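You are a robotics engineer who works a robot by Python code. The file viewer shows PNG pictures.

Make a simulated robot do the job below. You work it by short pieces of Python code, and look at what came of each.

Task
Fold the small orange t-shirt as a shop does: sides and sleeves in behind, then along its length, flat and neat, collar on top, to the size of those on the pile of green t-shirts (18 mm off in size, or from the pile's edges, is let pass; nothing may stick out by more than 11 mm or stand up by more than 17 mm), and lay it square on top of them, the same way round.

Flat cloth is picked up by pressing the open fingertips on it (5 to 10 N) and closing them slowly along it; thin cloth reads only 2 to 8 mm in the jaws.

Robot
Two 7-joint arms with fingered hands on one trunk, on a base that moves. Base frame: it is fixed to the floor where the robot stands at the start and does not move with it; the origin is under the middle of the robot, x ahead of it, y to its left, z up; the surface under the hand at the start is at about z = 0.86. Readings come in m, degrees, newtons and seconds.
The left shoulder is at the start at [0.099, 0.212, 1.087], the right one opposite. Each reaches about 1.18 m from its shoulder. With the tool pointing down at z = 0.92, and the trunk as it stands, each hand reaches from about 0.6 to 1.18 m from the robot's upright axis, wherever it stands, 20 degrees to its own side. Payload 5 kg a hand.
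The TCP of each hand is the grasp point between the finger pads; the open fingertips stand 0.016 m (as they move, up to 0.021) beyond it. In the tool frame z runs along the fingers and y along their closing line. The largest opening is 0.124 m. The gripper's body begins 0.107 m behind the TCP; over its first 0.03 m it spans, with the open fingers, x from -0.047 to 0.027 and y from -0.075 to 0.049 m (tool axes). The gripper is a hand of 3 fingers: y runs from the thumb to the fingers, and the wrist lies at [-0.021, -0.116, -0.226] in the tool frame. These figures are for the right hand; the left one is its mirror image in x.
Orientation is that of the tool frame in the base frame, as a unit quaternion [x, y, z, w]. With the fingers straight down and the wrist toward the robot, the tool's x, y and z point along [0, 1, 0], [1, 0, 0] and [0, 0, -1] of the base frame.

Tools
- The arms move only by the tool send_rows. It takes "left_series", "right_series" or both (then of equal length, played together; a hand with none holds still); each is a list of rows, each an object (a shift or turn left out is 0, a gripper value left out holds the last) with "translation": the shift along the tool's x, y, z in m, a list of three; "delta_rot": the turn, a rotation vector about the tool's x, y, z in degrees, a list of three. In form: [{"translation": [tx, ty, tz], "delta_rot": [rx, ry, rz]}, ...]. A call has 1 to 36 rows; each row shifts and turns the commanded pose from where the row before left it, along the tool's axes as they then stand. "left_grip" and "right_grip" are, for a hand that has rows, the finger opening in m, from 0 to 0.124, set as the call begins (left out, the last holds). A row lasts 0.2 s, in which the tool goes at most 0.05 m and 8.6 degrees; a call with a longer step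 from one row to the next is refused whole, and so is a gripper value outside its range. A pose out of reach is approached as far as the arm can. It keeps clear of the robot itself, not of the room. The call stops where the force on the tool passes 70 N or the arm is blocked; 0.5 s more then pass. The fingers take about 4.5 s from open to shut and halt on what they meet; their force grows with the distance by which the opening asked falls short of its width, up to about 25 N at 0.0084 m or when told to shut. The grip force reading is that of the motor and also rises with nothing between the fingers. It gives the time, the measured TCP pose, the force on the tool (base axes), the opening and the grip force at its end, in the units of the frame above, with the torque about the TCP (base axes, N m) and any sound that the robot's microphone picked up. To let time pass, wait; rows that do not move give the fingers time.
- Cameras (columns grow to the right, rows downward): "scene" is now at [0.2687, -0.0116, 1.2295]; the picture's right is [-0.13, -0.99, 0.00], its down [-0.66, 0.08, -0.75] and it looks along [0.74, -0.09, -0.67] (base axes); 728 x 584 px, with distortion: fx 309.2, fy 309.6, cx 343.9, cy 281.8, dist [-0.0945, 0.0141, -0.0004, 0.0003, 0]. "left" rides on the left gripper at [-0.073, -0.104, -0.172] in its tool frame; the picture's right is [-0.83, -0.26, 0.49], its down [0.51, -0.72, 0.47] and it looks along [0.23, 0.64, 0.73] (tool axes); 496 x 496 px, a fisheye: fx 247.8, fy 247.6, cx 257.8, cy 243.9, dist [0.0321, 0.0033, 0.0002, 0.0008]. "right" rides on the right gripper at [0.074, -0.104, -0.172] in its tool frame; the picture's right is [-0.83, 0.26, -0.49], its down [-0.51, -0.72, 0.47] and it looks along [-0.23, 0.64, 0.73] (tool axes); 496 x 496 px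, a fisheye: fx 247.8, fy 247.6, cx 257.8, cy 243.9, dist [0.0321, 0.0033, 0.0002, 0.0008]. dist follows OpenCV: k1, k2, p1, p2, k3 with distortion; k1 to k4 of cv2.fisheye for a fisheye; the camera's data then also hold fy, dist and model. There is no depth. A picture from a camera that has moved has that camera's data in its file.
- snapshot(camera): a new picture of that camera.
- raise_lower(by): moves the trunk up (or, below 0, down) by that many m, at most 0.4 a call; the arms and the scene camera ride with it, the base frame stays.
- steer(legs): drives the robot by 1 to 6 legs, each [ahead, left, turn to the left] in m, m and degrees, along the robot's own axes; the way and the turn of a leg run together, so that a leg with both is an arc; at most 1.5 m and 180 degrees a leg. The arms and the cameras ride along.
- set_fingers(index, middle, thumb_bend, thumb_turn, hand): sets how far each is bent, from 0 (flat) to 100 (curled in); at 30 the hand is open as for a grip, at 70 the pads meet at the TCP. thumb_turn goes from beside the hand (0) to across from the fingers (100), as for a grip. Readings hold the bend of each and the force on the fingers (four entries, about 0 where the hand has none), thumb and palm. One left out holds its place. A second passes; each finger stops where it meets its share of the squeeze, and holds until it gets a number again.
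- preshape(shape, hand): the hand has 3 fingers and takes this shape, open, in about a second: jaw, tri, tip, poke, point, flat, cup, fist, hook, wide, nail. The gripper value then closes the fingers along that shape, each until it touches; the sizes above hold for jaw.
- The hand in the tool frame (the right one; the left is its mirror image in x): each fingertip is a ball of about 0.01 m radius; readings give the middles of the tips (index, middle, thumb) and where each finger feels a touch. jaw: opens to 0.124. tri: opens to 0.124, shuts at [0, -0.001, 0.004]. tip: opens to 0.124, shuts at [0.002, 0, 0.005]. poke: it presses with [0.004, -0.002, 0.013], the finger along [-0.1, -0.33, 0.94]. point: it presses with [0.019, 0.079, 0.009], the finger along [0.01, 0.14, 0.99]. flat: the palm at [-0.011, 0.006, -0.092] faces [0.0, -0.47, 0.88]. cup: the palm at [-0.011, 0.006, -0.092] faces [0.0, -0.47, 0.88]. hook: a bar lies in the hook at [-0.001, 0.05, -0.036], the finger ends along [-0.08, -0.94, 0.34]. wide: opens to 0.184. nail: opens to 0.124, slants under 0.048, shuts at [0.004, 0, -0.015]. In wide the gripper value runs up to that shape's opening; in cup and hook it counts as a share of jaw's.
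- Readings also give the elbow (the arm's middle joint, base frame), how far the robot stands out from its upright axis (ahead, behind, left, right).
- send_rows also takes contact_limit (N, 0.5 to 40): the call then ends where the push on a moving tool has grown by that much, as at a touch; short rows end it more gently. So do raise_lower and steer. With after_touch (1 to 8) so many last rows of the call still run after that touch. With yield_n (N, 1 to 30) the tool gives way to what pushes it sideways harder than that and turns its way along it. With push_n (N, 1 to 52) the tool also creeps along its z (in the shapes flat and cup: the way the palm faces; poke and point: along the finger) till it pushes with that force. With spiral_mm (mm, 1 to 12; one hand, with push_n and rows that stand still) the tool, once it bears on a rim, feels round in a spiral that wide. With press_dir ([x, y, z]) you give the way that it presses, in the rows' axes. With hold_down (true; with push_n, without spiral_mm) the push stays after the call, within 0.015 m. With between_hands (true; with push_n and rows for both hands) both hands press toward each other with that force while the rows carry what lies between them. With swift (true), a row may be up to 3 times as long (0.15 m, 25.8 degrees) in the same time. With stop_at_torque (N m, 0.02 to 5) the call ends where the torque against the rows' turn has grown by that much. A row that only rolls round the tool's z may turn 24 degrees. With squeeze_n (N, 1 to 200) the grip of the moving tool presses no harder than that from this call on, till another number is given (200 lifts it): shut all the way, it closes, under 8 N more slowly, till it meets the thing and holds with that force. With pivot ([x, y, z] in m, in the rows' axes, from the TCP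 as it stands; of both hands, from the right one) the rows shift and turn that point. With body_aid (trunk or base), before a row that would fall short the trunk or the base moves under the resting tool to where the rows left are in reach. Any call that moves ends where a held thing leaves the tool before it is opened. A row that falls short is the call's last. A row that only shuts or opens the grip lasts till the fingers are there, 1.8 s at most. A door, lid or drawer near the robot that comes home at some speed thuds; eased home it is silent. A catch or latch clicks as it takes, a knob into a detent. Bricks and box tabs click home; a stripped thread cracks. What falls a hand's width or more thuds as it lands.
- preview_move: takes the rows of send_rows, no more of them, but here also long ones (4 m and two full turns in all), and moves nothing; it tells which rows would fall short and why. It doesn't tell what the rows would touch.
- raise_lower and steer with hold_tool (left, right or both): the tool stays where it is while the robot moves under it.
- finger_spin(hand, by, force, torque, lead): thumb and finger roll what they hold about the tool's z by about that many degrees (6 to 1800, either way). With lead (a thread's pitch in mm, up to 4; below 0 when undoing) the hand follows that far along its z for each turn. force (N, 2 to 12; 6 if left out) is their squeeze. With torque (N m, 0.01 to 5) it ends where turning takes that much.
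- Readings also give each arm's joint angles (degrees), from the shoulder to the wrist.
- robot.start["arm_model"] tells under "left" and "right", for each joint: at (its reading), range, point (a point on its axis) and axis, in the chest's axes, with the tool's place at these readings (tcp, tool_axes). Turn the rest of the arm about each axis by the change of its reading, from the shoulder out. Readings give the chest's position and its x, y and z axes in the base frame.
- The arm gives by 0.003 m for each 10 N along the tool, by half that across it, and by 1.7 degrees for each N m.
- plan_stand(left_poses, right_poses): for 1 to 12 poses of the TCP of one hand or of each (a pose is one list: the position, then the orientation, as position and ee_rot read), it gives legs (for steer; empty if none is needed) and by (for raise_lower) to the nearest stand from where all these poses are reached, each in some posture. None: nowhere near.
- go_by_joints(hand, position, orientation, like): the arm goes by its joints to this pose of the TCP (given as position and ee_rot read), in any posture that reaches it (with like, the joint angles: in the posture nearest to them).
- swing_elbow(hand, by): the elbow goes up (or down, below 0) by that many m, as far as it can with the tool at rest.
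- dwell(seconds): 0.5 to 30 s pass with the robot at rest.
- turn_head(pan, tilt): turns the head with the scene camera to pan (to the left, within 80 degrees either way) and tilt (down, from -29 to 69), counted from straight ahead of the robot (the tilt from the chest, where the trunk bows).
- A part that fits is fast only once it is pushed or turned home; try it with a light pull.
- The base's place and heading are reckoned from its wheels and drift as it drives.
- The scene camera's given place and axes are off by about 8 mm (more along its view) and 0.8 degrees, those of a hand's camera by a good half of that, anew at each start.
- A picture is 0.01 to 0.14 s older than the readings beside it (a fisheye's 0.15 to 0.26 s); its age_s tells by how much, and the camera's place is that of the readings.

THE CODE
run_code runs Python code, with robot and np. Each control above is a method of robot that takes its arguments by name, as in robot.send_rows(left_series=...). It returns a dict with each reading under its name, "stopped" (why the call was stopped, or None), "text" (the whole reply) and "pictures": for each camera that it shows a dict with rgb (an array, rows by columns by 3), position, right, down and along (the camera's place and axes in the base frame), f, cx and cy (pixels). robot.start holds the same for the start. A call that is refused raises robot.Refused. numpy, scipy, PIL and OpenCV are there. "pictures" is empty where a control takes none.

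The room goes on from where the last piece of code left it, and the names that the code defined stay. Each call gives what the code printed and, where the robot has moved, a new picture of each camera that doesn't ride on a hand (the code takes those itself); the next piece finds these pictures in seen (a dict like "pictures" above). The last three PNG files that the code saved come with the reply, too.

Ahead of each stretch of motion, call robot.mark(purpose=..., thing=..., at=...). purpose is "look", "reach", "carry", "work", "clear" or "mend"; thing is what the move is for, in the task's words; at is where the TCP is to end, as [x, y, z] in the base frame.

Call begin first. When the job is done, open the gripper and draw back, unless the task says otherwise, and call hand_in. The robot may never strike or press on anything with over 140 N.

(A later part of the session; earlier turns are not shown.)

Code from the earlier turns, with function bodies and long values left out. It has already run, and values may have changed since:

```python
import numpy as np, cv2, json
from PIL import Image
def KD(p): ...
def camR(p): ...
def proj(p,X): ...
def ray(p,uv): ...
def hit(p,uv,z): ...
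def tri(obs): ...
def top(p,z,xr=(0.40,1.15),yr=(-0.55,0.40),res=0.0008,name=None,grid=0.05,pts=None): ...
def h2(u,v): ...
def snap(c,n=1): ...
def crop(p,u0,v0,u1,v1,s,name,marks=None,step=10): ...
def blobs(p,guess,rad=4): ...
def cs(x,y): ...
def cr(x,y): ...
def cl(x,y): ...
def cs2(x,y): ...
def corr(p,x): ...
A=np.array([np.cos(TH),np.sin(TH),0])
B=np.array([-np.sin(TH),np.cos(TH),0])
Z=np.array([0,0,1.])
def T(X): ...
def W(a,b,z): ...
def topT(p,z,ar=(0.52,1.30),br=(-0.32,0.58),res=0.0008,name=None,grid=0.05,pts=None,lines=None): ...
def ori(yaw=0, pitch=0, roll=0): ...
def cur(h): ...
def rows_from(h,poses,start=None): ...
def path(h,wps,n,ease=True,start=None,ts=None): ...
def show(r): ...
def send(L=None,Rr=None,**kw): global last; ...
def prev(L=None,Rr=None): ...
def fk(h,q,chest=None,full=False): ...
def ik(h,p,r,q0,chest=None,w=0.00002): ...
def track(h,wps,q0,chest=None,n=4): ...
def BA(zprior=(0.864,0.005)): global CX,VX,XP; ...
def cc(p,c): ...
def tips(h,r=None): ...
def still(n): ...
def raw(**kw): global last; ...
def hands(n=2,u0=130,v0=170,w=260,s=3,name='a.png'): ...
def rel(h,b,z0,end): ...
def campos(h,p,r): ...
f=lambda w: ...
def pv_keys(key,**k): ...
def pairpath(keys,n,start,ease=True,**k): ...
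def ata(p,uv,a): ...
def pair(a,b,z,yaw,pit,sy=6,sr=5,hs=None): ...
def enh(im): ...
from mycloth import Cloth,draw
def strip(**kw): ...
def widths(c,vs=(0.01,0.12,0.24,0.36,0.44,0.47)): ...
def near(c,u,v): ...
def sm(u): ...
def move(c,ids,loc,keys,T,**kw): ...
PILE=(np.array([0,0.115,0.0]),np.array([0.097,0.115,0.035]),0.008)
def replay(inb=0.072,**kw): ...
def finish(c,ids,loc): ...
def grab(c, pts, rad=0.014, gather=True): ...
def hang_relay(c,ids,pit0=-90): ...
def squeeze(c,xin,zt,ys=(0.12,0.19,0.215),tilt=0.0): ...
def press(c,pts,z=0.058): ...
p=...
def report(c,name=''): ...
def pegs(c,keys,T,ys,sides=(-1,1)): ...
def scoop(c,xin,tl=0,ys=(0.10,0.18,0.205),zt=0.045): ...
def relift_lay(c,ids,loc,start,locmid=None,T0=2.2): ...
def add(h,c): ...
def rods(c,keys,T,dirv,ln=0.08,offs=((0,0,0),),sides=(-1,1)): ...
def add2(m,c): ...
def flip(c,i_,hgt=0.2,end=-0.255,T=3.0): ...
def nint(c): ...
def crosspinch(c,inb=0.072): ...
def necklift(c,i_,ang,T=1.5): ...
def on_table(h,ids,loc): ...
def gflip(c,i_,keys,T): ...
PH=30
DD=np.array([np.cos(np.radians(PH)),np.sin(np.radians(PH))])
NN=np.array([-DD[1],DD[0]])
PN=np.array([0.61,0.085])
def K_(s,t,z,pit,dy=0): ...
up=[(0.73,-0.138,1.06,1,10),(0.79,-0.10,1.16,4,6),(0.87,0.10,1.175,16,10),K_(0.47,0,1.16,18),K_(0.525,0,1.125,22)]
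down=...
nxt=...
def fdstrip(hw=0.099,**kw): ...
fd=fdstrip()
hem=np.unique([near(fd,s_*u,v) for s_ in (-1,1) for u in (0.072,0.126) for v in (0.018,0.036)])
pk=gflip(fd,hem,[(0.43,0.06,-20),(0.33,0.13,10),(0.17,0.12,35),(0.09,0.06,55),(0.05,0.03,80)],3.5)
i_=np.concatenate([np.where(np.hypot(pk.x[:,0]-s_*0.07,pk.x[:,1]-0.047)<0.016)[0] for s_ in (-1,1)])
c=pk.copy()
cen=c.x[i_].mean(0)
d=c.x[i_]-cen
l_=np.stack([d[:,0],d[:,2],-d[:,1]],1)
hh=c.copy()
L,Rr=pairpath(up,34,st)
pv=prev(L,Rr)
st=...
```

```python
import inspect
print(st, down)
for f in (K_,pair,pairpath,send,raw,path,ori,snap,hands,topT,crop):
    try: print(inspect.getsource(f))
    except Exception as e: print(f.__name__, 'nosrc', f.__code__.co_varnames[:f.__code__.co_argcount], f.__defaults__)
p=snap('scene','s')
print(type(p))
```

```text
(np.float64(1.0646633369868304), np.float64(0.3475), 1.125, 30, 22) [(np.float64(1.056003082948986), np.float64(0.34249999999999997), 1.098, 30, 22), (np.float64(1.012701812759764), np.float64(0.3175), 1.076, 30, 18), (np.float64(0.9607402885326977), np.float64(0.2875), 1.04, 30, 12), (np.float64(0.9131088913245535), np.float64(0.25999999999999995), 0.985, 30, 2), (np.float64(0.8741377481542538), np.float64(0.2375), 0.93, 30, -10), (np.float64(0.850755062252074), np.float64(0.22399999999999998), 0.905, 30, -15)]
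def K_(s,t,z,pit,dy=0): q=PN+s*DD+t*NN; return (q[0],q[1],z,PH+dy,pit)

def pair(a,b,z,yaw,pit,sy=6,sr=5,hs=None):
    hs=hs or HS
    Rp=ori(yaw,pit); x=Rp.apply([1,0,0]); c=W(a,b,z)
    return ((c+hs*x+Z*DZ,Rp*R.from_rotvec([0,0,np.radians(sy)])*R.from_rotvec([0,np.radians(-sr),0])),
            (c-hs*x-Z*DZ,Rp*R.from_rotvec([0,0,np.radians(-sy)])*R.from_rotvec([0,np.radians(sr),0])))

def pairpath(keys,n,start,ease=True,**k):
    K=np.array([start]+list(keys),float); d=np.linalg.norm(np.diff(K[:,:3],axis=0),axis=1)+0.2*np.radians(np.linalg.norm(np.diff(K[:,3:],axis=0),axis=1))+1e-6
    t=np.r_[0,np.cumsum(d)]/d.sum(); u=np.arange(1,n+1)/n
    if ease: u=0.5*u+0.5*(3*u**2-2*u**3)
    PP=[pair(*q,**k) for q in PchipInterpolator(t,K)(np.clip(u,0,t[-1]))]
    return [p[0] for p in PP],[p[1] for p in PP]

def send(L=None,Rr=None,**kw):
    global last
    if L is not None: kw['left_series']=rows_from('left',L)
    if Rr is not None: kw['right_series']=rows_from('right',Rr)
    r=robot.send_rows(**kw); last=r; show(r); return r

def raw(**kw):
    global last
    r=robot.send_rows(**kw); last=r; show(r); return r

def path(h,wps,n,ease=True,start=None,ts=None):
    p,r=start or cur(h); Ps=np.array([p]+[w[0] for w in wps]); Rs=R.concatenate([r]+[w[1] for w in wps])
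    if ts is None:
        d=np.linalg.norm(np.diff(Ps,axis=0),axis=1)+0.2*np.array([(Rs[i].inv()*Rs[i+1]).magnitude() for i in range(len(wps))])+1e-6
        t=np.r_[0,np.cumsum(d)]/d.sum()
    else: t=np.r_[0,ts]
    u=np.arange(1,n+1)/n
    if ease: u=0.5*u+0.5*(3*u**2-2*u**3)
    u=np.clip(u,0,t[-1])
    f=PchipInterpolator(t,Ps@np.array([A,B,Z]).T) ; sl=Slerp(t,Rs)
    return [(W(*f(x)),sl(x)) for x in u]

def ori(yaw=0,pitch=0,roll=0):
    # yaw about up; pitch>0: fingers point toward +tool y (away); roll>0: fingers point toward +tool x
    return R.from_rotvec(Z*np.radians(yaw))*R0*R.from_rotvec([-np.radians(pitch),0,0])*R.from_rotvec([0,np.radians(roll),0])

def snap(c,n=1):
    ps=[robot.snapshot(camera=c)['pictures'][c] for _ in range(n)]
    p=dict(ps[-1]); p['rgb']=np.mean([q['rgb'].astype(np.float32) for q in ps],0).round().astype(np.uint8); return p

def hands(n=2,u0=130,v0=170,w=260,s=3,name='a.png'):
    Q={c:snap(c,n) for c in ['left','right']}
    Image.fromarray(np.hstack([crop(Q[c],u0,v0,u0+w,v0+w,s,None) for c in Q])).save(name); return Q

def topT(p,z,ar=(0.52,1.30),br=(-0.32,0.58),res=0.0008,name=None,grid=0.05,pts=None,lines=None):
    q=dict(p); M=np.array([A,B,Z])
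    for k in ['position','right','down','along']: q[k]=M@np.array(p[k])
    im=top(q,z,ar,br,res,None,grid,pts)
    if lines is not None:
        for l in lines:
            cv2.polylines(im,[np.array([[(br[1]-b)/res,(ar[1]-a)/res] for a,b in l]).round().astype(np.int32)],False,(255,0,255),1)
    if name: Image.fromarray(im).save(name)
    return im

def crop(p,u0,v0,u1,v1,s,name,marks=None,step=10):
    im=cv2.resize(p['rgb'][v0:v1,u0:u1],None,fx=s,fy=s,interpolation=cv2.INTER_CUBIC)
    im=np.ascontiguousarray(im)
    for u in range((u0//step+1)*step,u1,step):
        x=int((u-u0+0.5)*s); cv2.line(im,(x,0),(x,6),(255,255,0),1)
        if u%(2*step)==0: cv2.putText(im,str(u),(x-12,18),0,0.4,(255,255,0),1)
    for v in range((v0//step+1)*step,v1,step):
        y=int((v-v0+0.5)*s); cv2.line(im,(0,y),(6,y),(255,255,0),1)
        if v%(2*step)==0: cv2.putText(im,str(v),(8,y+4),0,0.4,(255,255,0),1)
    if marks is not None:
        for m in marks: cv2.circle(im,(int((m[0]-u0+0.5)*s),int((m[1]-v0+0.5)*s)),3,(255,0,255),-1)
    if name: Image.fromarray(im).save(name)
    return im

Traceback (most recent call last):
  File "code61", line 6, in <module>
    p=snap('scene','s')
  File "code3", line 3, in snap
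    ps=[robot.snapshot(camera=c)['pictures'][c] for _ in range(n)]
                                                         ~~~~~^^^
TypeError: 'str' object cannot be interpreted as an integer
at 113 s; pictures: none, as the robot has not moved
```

```python
p=snap('scene',3)
Image.fromarray(cv2.resize(p['rgb'],None,fx=2,fy=2,interpolation=cv2.INTER_CUBIC)).save('s.png')
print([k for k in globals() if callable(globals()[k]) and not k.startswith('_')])
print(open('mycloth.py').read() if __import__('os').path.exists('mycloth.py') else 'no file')
```

```text
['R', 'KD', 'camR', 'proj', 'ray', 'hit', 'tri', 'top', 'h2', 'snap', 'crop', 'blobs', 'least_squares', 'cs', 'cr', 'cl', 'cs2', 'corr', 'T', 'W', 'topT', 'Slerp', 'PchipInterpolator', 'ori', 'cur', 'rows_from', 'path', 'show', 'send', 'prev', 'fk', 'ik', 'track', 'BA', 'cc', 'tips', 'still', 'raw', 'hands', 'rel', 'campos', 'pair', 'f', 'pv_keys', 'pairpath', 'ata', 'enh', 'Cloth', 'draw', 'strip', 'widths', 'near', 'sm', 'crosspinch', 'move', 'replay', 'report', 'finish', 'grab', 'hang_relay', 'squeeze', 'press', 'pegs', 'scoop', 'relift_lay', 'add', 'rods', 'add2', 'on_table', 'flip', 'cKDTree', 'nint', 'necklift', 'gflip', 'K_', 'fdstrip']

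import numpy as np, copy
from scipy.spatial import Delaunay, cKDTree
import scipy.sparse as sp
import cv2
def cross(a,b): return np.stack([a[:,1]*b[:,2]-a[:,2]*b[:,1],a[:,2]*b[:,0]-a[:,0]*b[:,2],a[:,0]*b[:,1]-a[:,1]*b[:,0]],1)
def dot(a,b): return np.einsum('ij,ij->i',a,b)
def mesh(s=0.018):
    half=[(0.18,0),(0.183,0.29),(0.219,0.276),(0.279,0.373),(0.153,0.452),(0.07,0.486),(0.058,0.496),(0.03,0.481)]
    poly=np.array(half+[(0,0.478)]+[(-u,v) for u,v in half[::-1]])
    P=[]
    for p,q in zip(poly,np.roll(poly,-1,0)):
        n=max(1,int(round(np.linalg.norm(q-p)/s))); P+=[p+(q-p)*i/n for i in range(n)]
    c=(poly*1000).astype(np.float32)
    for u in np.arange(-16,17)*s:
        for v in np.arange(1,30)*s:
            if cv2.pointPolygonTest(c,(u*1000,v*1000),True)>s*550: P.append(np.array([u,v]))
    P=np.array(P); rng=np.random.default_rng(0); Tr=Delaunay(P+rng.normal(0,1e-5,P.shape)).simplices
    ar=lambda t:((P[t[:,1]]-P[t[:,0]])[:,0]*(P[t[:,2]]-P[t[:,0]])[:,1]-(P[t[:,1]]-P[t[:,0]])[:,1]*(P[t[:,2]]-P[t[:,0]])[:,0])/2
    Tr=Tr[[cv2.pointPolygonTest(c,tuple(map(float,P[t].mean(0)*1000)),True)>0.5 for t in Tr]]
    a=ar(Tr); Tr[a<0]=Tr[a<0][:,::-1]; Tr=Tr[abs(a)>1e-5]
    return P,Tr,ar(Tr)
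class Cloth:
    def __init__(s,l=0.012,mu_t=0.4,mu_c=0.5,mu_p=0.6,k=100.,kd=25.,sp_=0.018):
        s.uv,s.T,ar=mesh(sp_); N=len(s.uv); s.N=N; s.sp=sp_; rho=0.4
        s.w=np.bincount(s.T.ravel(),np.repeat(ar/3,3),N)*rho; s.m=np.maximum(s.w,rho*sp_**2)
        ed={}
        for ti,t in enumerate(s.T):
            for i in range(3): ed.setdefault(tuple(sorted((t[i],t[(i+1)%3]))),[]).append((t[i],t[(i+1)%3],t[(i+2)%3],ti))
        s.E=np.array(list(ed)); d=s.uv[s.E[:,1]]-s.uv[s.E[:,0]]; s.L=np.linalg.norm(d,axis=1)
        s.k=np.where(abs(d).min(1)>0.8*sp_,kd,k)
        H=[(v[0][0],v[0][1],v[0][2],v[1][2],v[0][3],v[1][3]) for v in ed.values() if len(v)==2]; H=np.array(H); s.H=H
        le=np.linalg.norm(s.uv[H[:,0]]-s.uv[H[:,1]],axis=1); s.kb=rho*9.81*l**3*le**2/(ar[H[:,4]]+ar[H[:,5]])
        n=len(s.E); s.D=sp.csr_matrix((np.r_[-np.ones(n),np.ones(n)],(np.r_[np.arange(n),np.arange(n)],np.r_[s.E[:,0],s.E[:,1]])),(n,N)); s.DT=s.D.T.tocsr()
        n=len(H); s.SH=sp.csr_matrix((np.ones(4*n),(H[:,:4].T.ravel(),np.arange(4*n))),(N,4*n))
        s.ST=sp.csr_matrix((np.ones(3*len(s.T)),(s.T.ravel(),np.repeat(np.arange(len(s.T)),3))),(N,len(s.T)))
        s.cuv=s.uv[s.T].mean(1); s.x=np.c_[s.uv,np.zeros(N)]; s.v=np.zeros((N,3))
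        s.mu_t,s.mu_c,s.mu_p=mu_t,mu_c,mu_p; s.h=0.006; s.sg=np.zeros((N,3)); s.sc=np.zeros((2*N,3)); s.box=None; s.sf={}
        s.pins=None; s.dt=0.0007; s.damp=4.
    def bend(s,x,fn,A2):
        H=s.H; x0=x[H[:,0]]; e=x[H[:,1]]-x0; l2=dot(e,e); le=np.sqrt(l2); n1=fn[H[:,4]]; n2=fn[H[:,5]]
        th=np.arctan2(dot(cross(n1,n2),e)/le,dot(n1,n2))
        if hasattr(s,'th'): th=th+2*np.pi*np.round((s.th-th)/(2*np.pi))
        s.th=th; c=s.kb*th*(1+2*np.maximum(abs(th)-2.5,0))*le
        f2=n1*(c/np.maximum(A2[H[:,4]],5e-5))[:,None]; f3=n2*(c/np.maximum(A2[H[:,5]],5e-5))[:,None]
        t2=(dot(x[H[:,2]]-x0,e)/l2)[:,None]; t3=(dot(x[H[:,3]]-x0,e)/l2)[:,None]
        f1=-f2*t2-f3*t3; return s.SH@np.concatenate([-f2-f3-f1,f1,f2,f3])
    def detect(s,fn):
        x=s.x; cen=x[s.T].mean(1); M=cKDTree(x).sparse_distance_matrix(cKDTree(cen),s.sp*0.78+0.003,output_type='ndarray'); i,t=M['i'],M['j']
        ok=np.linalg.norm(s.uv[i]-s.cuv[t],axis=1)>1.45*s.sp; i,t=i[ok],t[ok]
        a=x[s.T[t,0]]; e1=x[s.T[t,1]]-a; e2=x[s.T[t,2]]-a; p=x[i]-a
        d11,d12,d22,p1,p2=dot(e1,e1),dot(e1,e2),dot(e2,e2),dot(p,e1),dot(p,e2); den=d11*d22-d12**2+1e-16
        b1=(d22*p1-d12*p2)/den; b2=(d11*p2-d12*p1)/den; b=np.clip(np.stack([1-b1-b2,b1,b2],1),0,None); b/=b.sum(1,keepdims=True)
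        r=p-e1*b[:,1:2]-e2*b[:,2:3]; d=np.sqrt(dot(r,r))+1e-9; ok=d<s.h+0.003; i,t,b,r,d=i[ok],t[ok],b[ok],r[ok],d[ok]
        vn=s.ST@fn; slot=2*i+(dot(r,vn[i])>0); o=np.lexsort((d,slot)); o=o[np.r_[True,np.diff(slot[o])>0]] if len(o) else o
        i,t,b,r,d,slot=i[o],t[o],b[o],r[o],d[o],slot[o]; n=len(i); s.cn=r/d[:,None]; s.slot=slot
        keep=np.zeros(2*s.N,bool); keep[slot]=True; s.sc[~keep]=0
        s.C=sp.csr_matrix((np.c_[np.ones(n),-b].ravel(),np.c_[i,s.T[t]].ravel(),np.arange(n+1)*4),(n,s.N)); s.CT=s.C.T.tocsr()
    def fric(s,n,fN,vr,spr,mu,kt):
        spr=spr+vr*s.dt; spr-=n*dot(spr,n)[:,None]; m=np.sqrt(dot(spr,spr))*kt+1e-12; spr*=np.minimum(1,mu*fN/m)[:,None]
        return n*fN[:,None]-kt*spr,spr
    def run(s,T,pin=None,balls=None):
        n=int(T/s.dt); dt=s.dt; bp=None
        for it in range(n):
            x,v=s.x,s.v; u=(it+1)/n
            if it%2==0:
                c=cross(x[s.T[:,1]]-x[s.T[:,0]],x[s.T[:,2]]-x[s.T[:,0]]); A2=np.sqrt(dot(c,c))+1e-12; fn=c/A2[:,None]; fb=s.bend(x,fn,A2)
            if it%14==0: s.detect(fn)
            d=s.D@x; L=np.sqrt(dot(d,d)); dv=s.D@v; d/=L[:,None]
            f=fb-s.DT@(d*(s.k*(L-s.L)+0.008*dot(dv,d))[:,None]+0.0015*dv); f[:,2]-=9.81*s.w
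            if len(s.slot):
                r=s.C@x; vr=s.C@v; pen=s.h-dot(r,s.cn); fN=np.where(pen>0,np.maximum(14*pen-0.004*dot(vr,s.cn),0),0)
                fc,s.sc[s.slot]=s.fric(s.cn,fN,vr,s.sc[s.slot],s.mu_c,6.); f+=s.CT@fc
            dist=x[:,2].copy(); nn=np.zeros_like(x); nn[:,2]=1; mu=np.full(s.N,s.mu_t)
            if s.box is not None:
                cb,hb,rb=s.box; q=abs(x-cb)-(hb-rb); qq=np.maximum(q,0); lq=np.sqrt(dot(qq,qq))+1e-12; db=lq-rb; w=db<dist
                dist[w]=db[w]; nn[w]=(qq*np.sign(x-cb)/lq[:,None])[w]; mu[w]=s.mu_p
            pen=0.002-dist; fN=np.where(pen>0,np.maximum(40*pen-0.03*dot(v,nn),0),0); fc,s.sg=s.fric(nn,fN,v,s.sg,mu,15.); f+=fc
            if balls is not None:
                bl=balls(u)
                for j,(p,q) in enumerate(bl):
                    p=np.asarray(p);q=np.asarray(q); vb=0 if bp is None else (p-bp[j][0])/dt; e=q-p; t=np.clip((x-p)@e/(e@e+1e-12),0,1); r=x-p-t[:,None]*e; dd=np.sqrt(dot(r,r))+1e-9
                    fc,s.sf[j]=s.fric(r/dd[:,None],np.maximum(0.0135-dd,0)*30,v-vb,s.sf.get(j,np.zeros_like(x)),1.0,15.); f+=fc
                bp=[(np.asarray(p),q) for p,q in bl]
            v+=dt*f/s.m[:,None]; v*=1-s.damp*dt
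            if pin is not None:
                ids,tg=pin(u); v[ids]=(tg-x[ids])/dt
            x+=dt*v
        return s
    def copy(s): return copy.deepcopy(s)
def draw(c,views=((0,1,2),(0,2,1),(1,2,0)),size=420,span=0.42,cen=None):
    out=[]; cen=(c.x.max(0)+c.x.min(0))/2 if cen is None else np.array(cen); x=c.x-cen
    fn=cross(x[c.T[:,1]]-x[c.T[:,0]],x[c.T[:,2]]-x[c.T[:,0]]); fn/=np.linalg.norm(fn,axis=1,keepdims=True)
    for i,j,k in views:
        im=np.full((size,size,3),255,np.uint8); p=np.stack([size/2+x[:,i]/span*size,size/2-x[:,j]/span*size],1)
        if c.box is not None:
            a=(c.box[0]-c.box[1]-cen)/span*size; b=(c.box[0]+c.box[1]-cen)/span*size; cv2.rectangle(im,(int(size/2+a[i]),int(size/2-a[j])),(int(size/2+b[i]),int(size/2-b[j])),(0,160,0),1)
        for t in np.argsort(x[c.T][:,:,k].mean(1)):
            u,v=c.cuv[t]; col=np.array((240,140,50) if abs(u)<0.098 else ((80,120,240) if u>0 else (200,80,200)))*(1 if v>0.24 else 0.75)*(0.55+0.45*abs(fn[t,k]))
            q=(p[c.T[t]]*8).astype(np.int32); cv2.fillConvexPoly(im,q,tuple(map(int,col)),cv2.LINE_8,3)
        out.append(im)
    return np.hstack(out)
at 113 s; pictures: s.png
```

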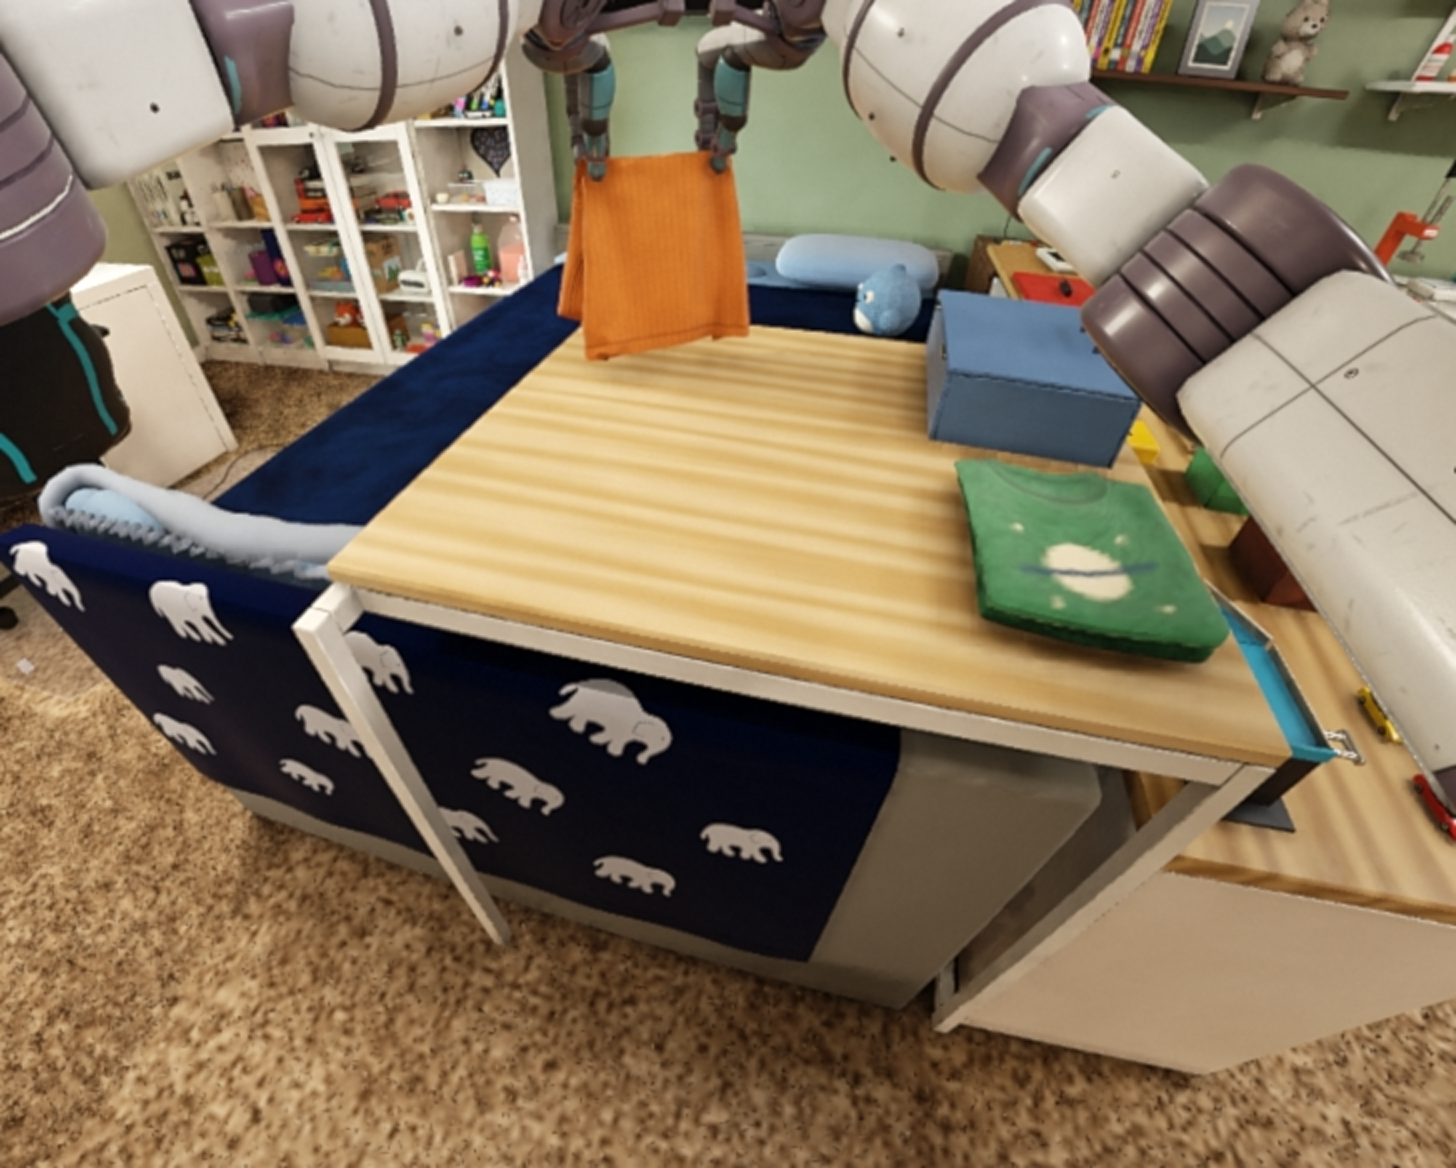

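```python
robot.mark(purpose='mend',thing='orange t-shirt: lay it on the table to reset the flared side folds',at=[float(x) for x in W(*down[-1][:3])])
r=send(*pairpath(down,22,st))
Q=hands(2,60,100,390,2,'a.png')
p=snap('scene',3); crop(p,180,60,500,320,4,'s.png');
```

```text
t 117.5 stopped None
left T [0.8159 0.2837 0.908 ] z [-0.19 -0.21 -0.96] y [ 0.88  0.39 -0.26] F [ 0.3 -0.8  0. ] gap 0.0 gf 24.8 ff [0.0, 0.0, 0.0, 0.0, 0.0, 0.0]
right T [0.8843 0.1651 0.9033] z [-0.28 -0.05 -0.96] y [ 0.78  0.57 -0.26] F [-0.1  0.5 -0.4] gap 0.0 gf 24.6 ff [0.0, 0.0, 0.1, 0.0, 0.1, 0.0]
at 119 s; pictures: scene, a.png, s.png
```

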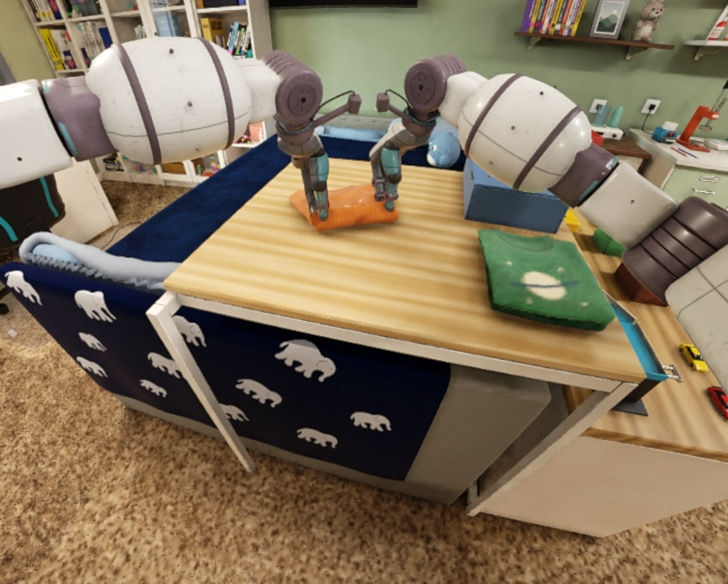

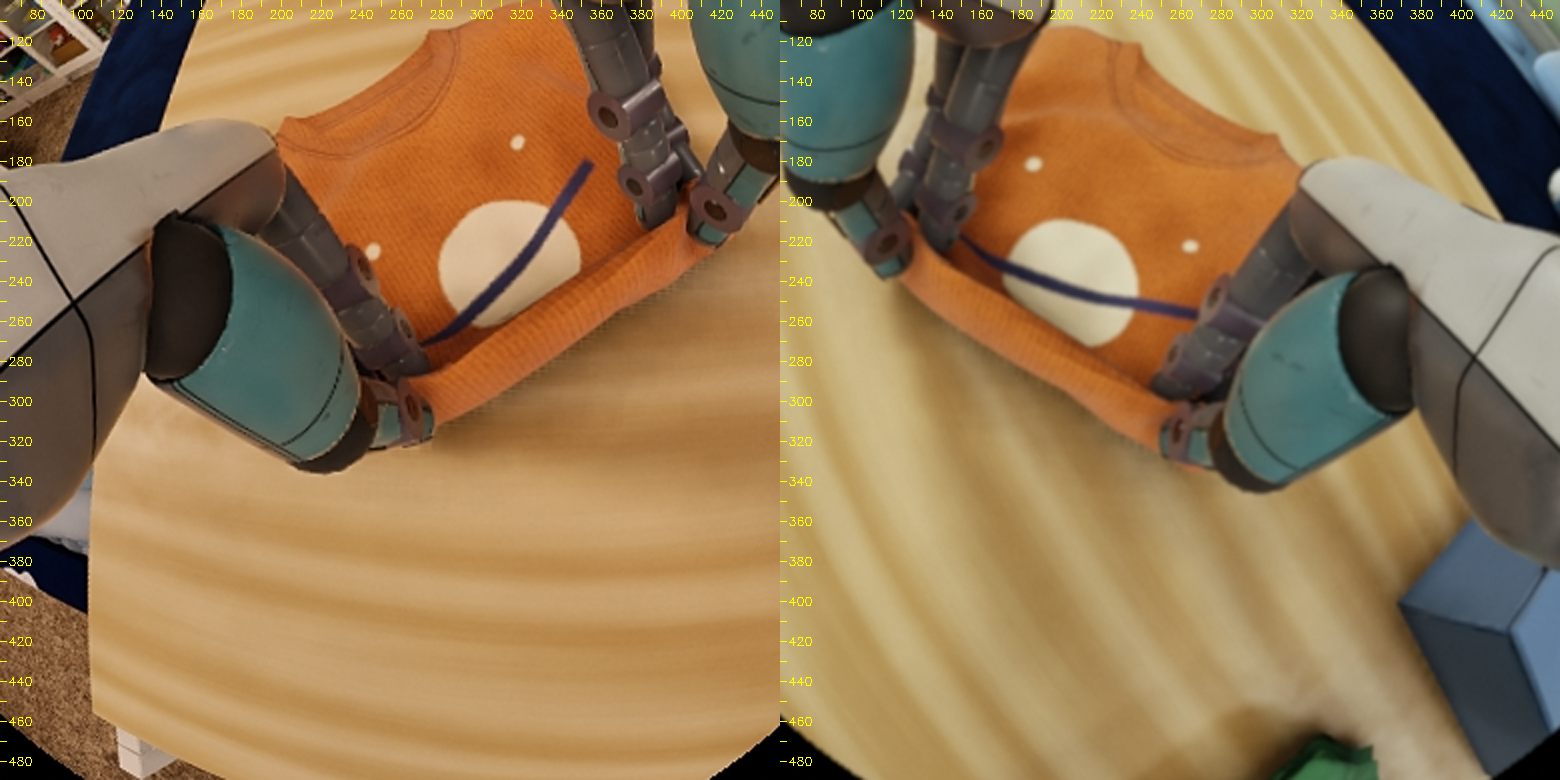

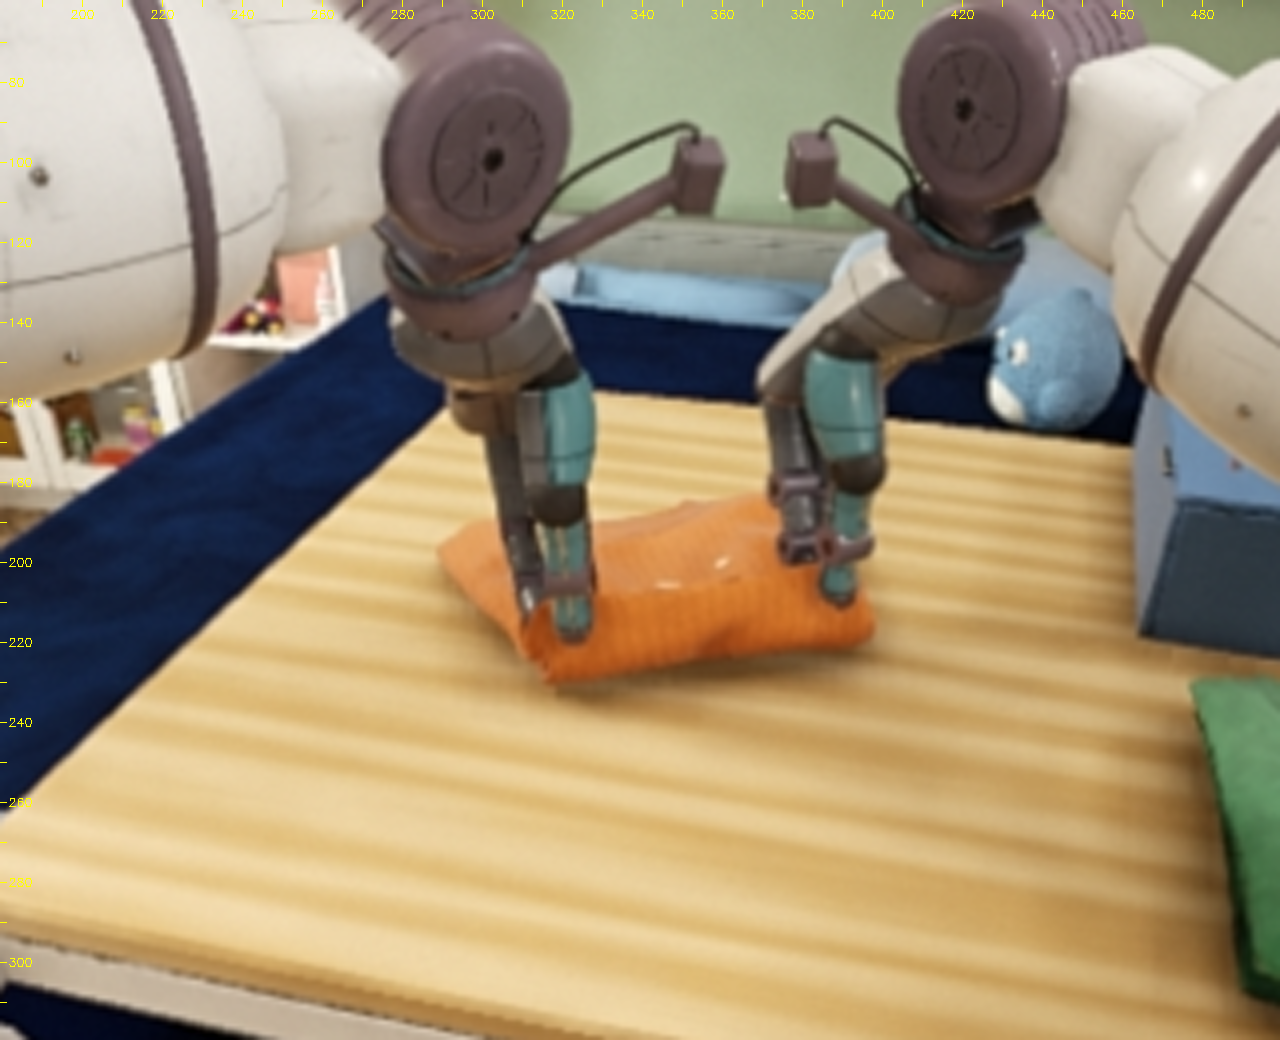

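```python
ims=[topT(cc(Q[c],c),0.878,(0.75,1.15),(0.05,0.50),0.0007) for c in Q]
Image.fromarray(np.hstack(ims)).save('a.png')
topT(cc(p,'scene'),0.878,(0.75,1.15),(0.05,0.50),0.0007,'s.png');
```

```text
at 119 s; pictures: a.png, s.png
```

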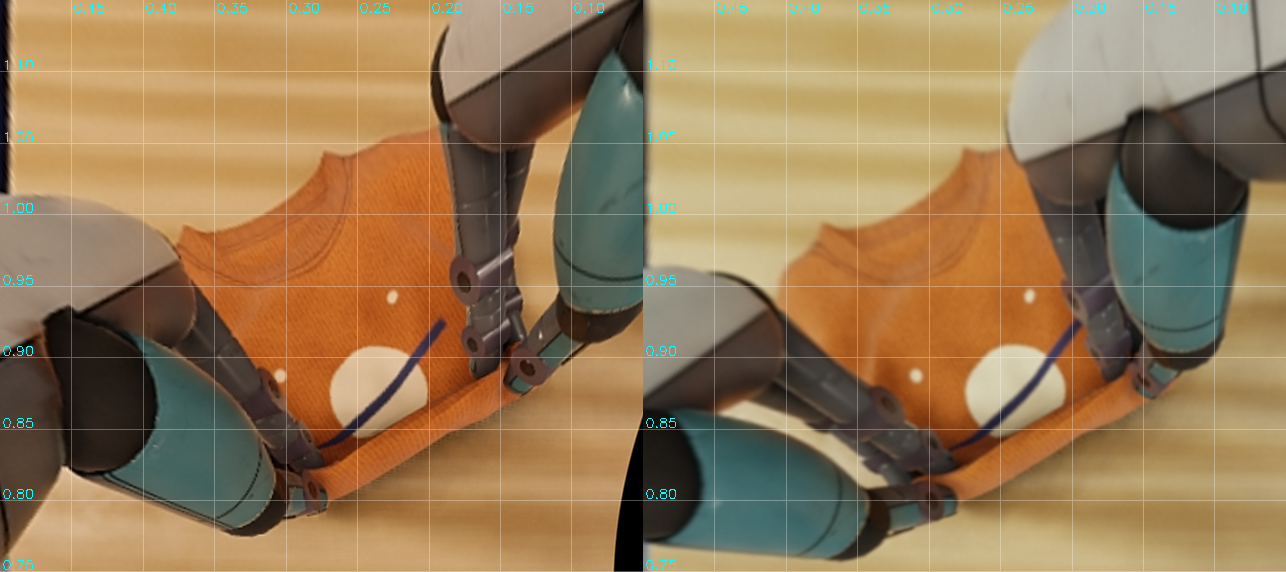

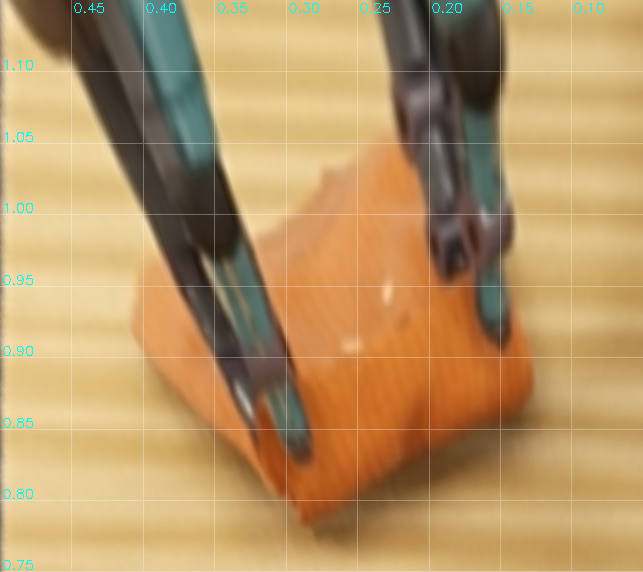

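```python
robot.mark(purpose='mend',thing='orange t-shirt: let go of the fold and reach for the collar end',at=[float(x) for x in W(*K_(0.42,0,0.97,3)[:3])])
keys=[K_(0.272,0,0.925,-13),K_(0.31,0,0.965,-7),K_(0.42,0,0.97,3)]
L_,R_=pairpath(keys,11,down[-1])
h0=pair(*down[-1])
r=send([h0[0]]*5+L_,[h0[1]]*5+R_,left_grip=0.045,right_grip=0.045)
st=keys[-1]
Q=hands(3,60,100,390,2,'a.png')
p=snap('scene',3); crop(p,240,120,460,280,6,'s.png');
ims=[topT(cc(Q[c],c),0.878,(0.72,1.15),(0.05,0.50),0.0006) for c in Q]
Image.fromarray(np.hstack(ims)).save('b.png')
```

```text
t 122.4 stopped None
left T [0.9399 0.3544 0.9738] z [ 0.08 -0.05 -1.  ] y [0.91 0.4  0.05] F [-0.  -0.2  0. ] gap 0.0438 gf 0.0 ff [0.0, 0.1, 0.1, 0.0, 0.1, 0.0]
right T [1.0077 0.2353 0.9664] z [-0.01  0.1  -1.  ] y [0.8  0.59 0.05] F [ 0.   0.2 -0.5] gap 0.0458 gf 0.0 ff [0.0, 0.0, 0.0, 0.1, 0.0, 0.0]
at 122 s; pictures: scene, a.png, s.png, b.png
```

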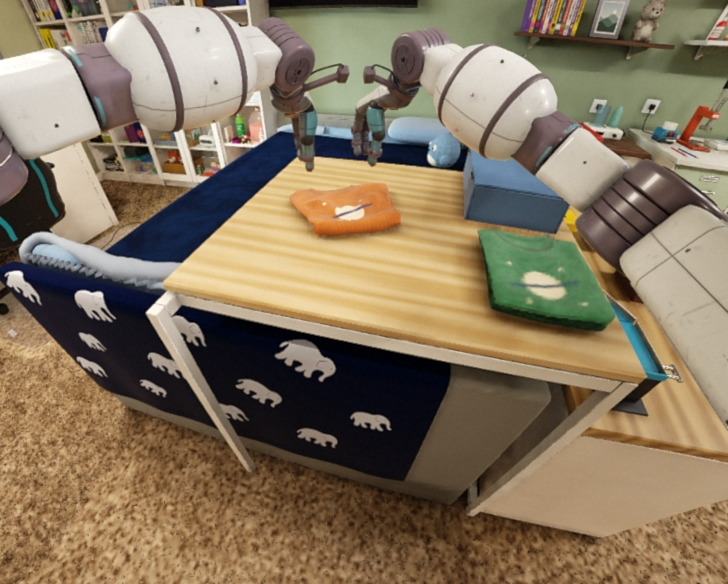

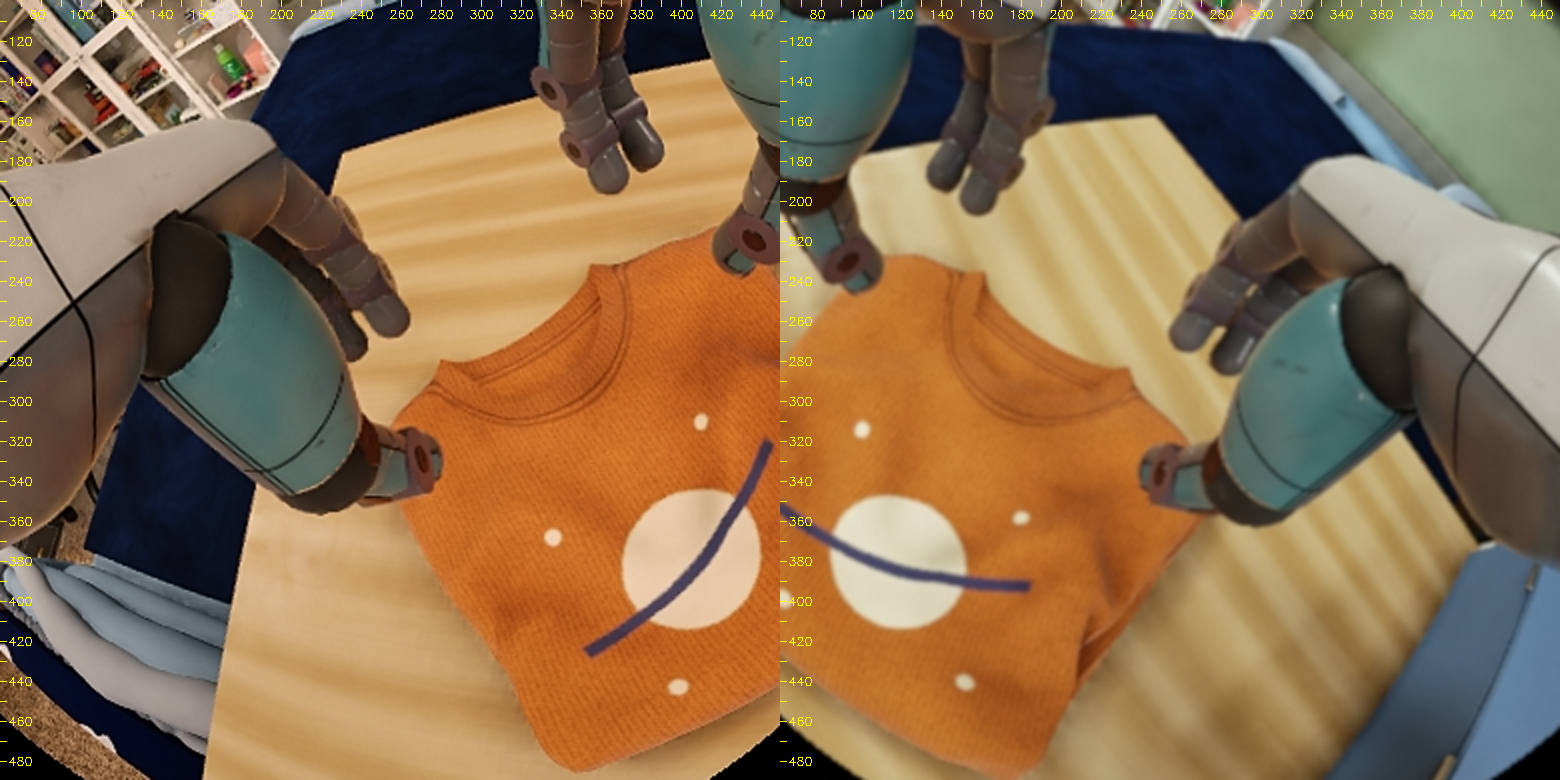

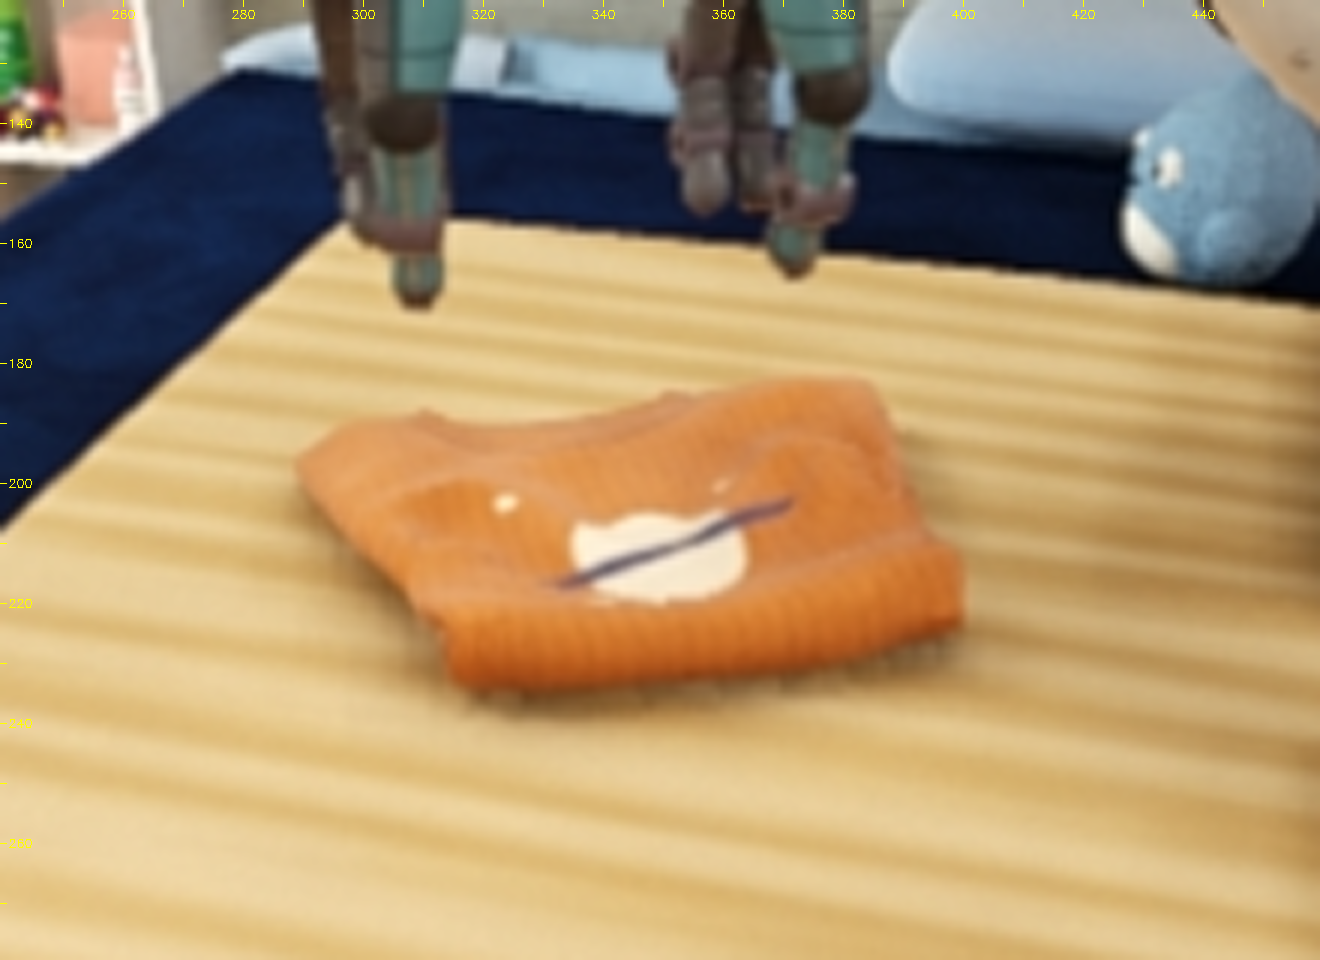

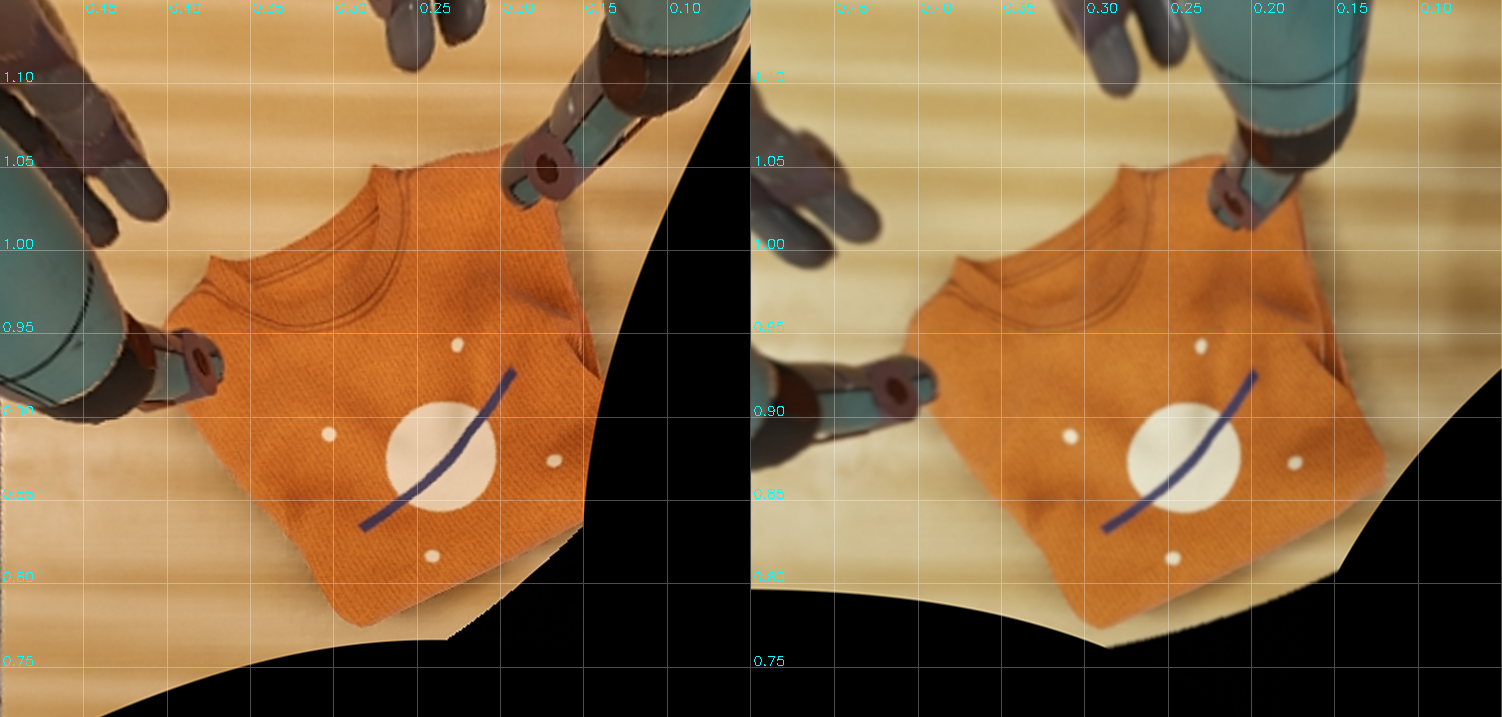

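```python
S=cc(p,'scene'); QL=cc(Q['left'],'left'); QR=cc(Q['right'],'right')
def st_(X):
    t=T(X); q=t[...,:2]-PN; return np.stack([q@DD,q@NN,t[...,2]],-1)
def Wst(s,t,z): q=PN+s*DD+t*NN; return W(q[0],q[1],z)
gl=[(336.3,367.5),(410,310),(398.5,442.5)]; gr=[(100.5,314),(180,358),(151.5,440)]
bl=blobs(QL,gl,7); br_=blobs(QR,gr,7); bs=blobs(S,[(323.5,203),(359.3,200)],3)
for i in range(2):
    X,e=tri([(QL,bl[i]),(QR,br_[i]),(S,bs[i])]); print(st_(X).round(4),e)
    X,e=tri([(QL,bl[i]),(QR,br_[i])]); print('  LR',st_(X).round(4),e)
for l,r_,s_ in [((280,279.5),(162,235.5),(310,187.5)),((354,231.5),(233.5,283),(351.5,184.5)),((353,425),None,(332,216.3)),((444,319),(184,392),(371.3,202.7))]:
    ob=[(QL,l),(S,s_)]+([(QR,r_)] if r_ else [])
    X,e=tri(ob); print(st_(X).round(4),e)
def topS(p,z,sr=(0.0,0.56),tr=(-0.2,0.2),res=0.0006,name=None,grid=0.05,pts=None):
    q=dict(p); M=np.array([DD[0]*A+DD[1]*B,NN[0]*A+NN[1]*B,Z]); o=W(PN[0],PN[1],0)
    q['position']=M@(np.array(p['position'])-o)
    for k in ['right','down','along']: q[k]=M@np.array(p[k])
    return top(q,z,sr,tr,res,name,grid,pts)
Image.fromarray(np.hstack([enh(topS(q,0.882,(0.2,0.52),(-0.17,0.17),0.0005)) for q in (QL,QR)])).save('b.png')
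```

```text
[0.3501 0.05   0.8882] [array([-2.3,  0.4]), array([0.7, 1.4]), array([ 0.3, -0.1])]
  LR [0.3464 0.046  0.9077] [array([-0.3, -0.6]), array([-0.4,  0.5])]
[ 0.3594 -0.0419  0.8796] [array([-2.1,  0.8]), array([1. , 1.4]), array([ 0.2, -0.2])]
  LR [ 0.3551 -0.0389  0.8995] [array([-0.3, -0.5]), array([-0.3,  0.5])]
[0.4848 0.0597 0.8711] [array([-1.8,  0.5]), array([ 0.4, -0. ]), array([0.6, 0.8])]
[ 0.4863 -0.0564  0.8663] [array([-0.7,  0.9]), array([-0.3, -0.2]), array([1.3, 1. ])]
[0.2917 0.0521 0.8857] [array([ 7.7, -1.7]), array([-3.1, -0.4])]
[ 0.3298 -0.0613  0.8856] [array([-2.4,  1.7]), array([ 0.2, -0.3]), array([1.8, 1.4])]
at 122 s; pictures: b.png
```

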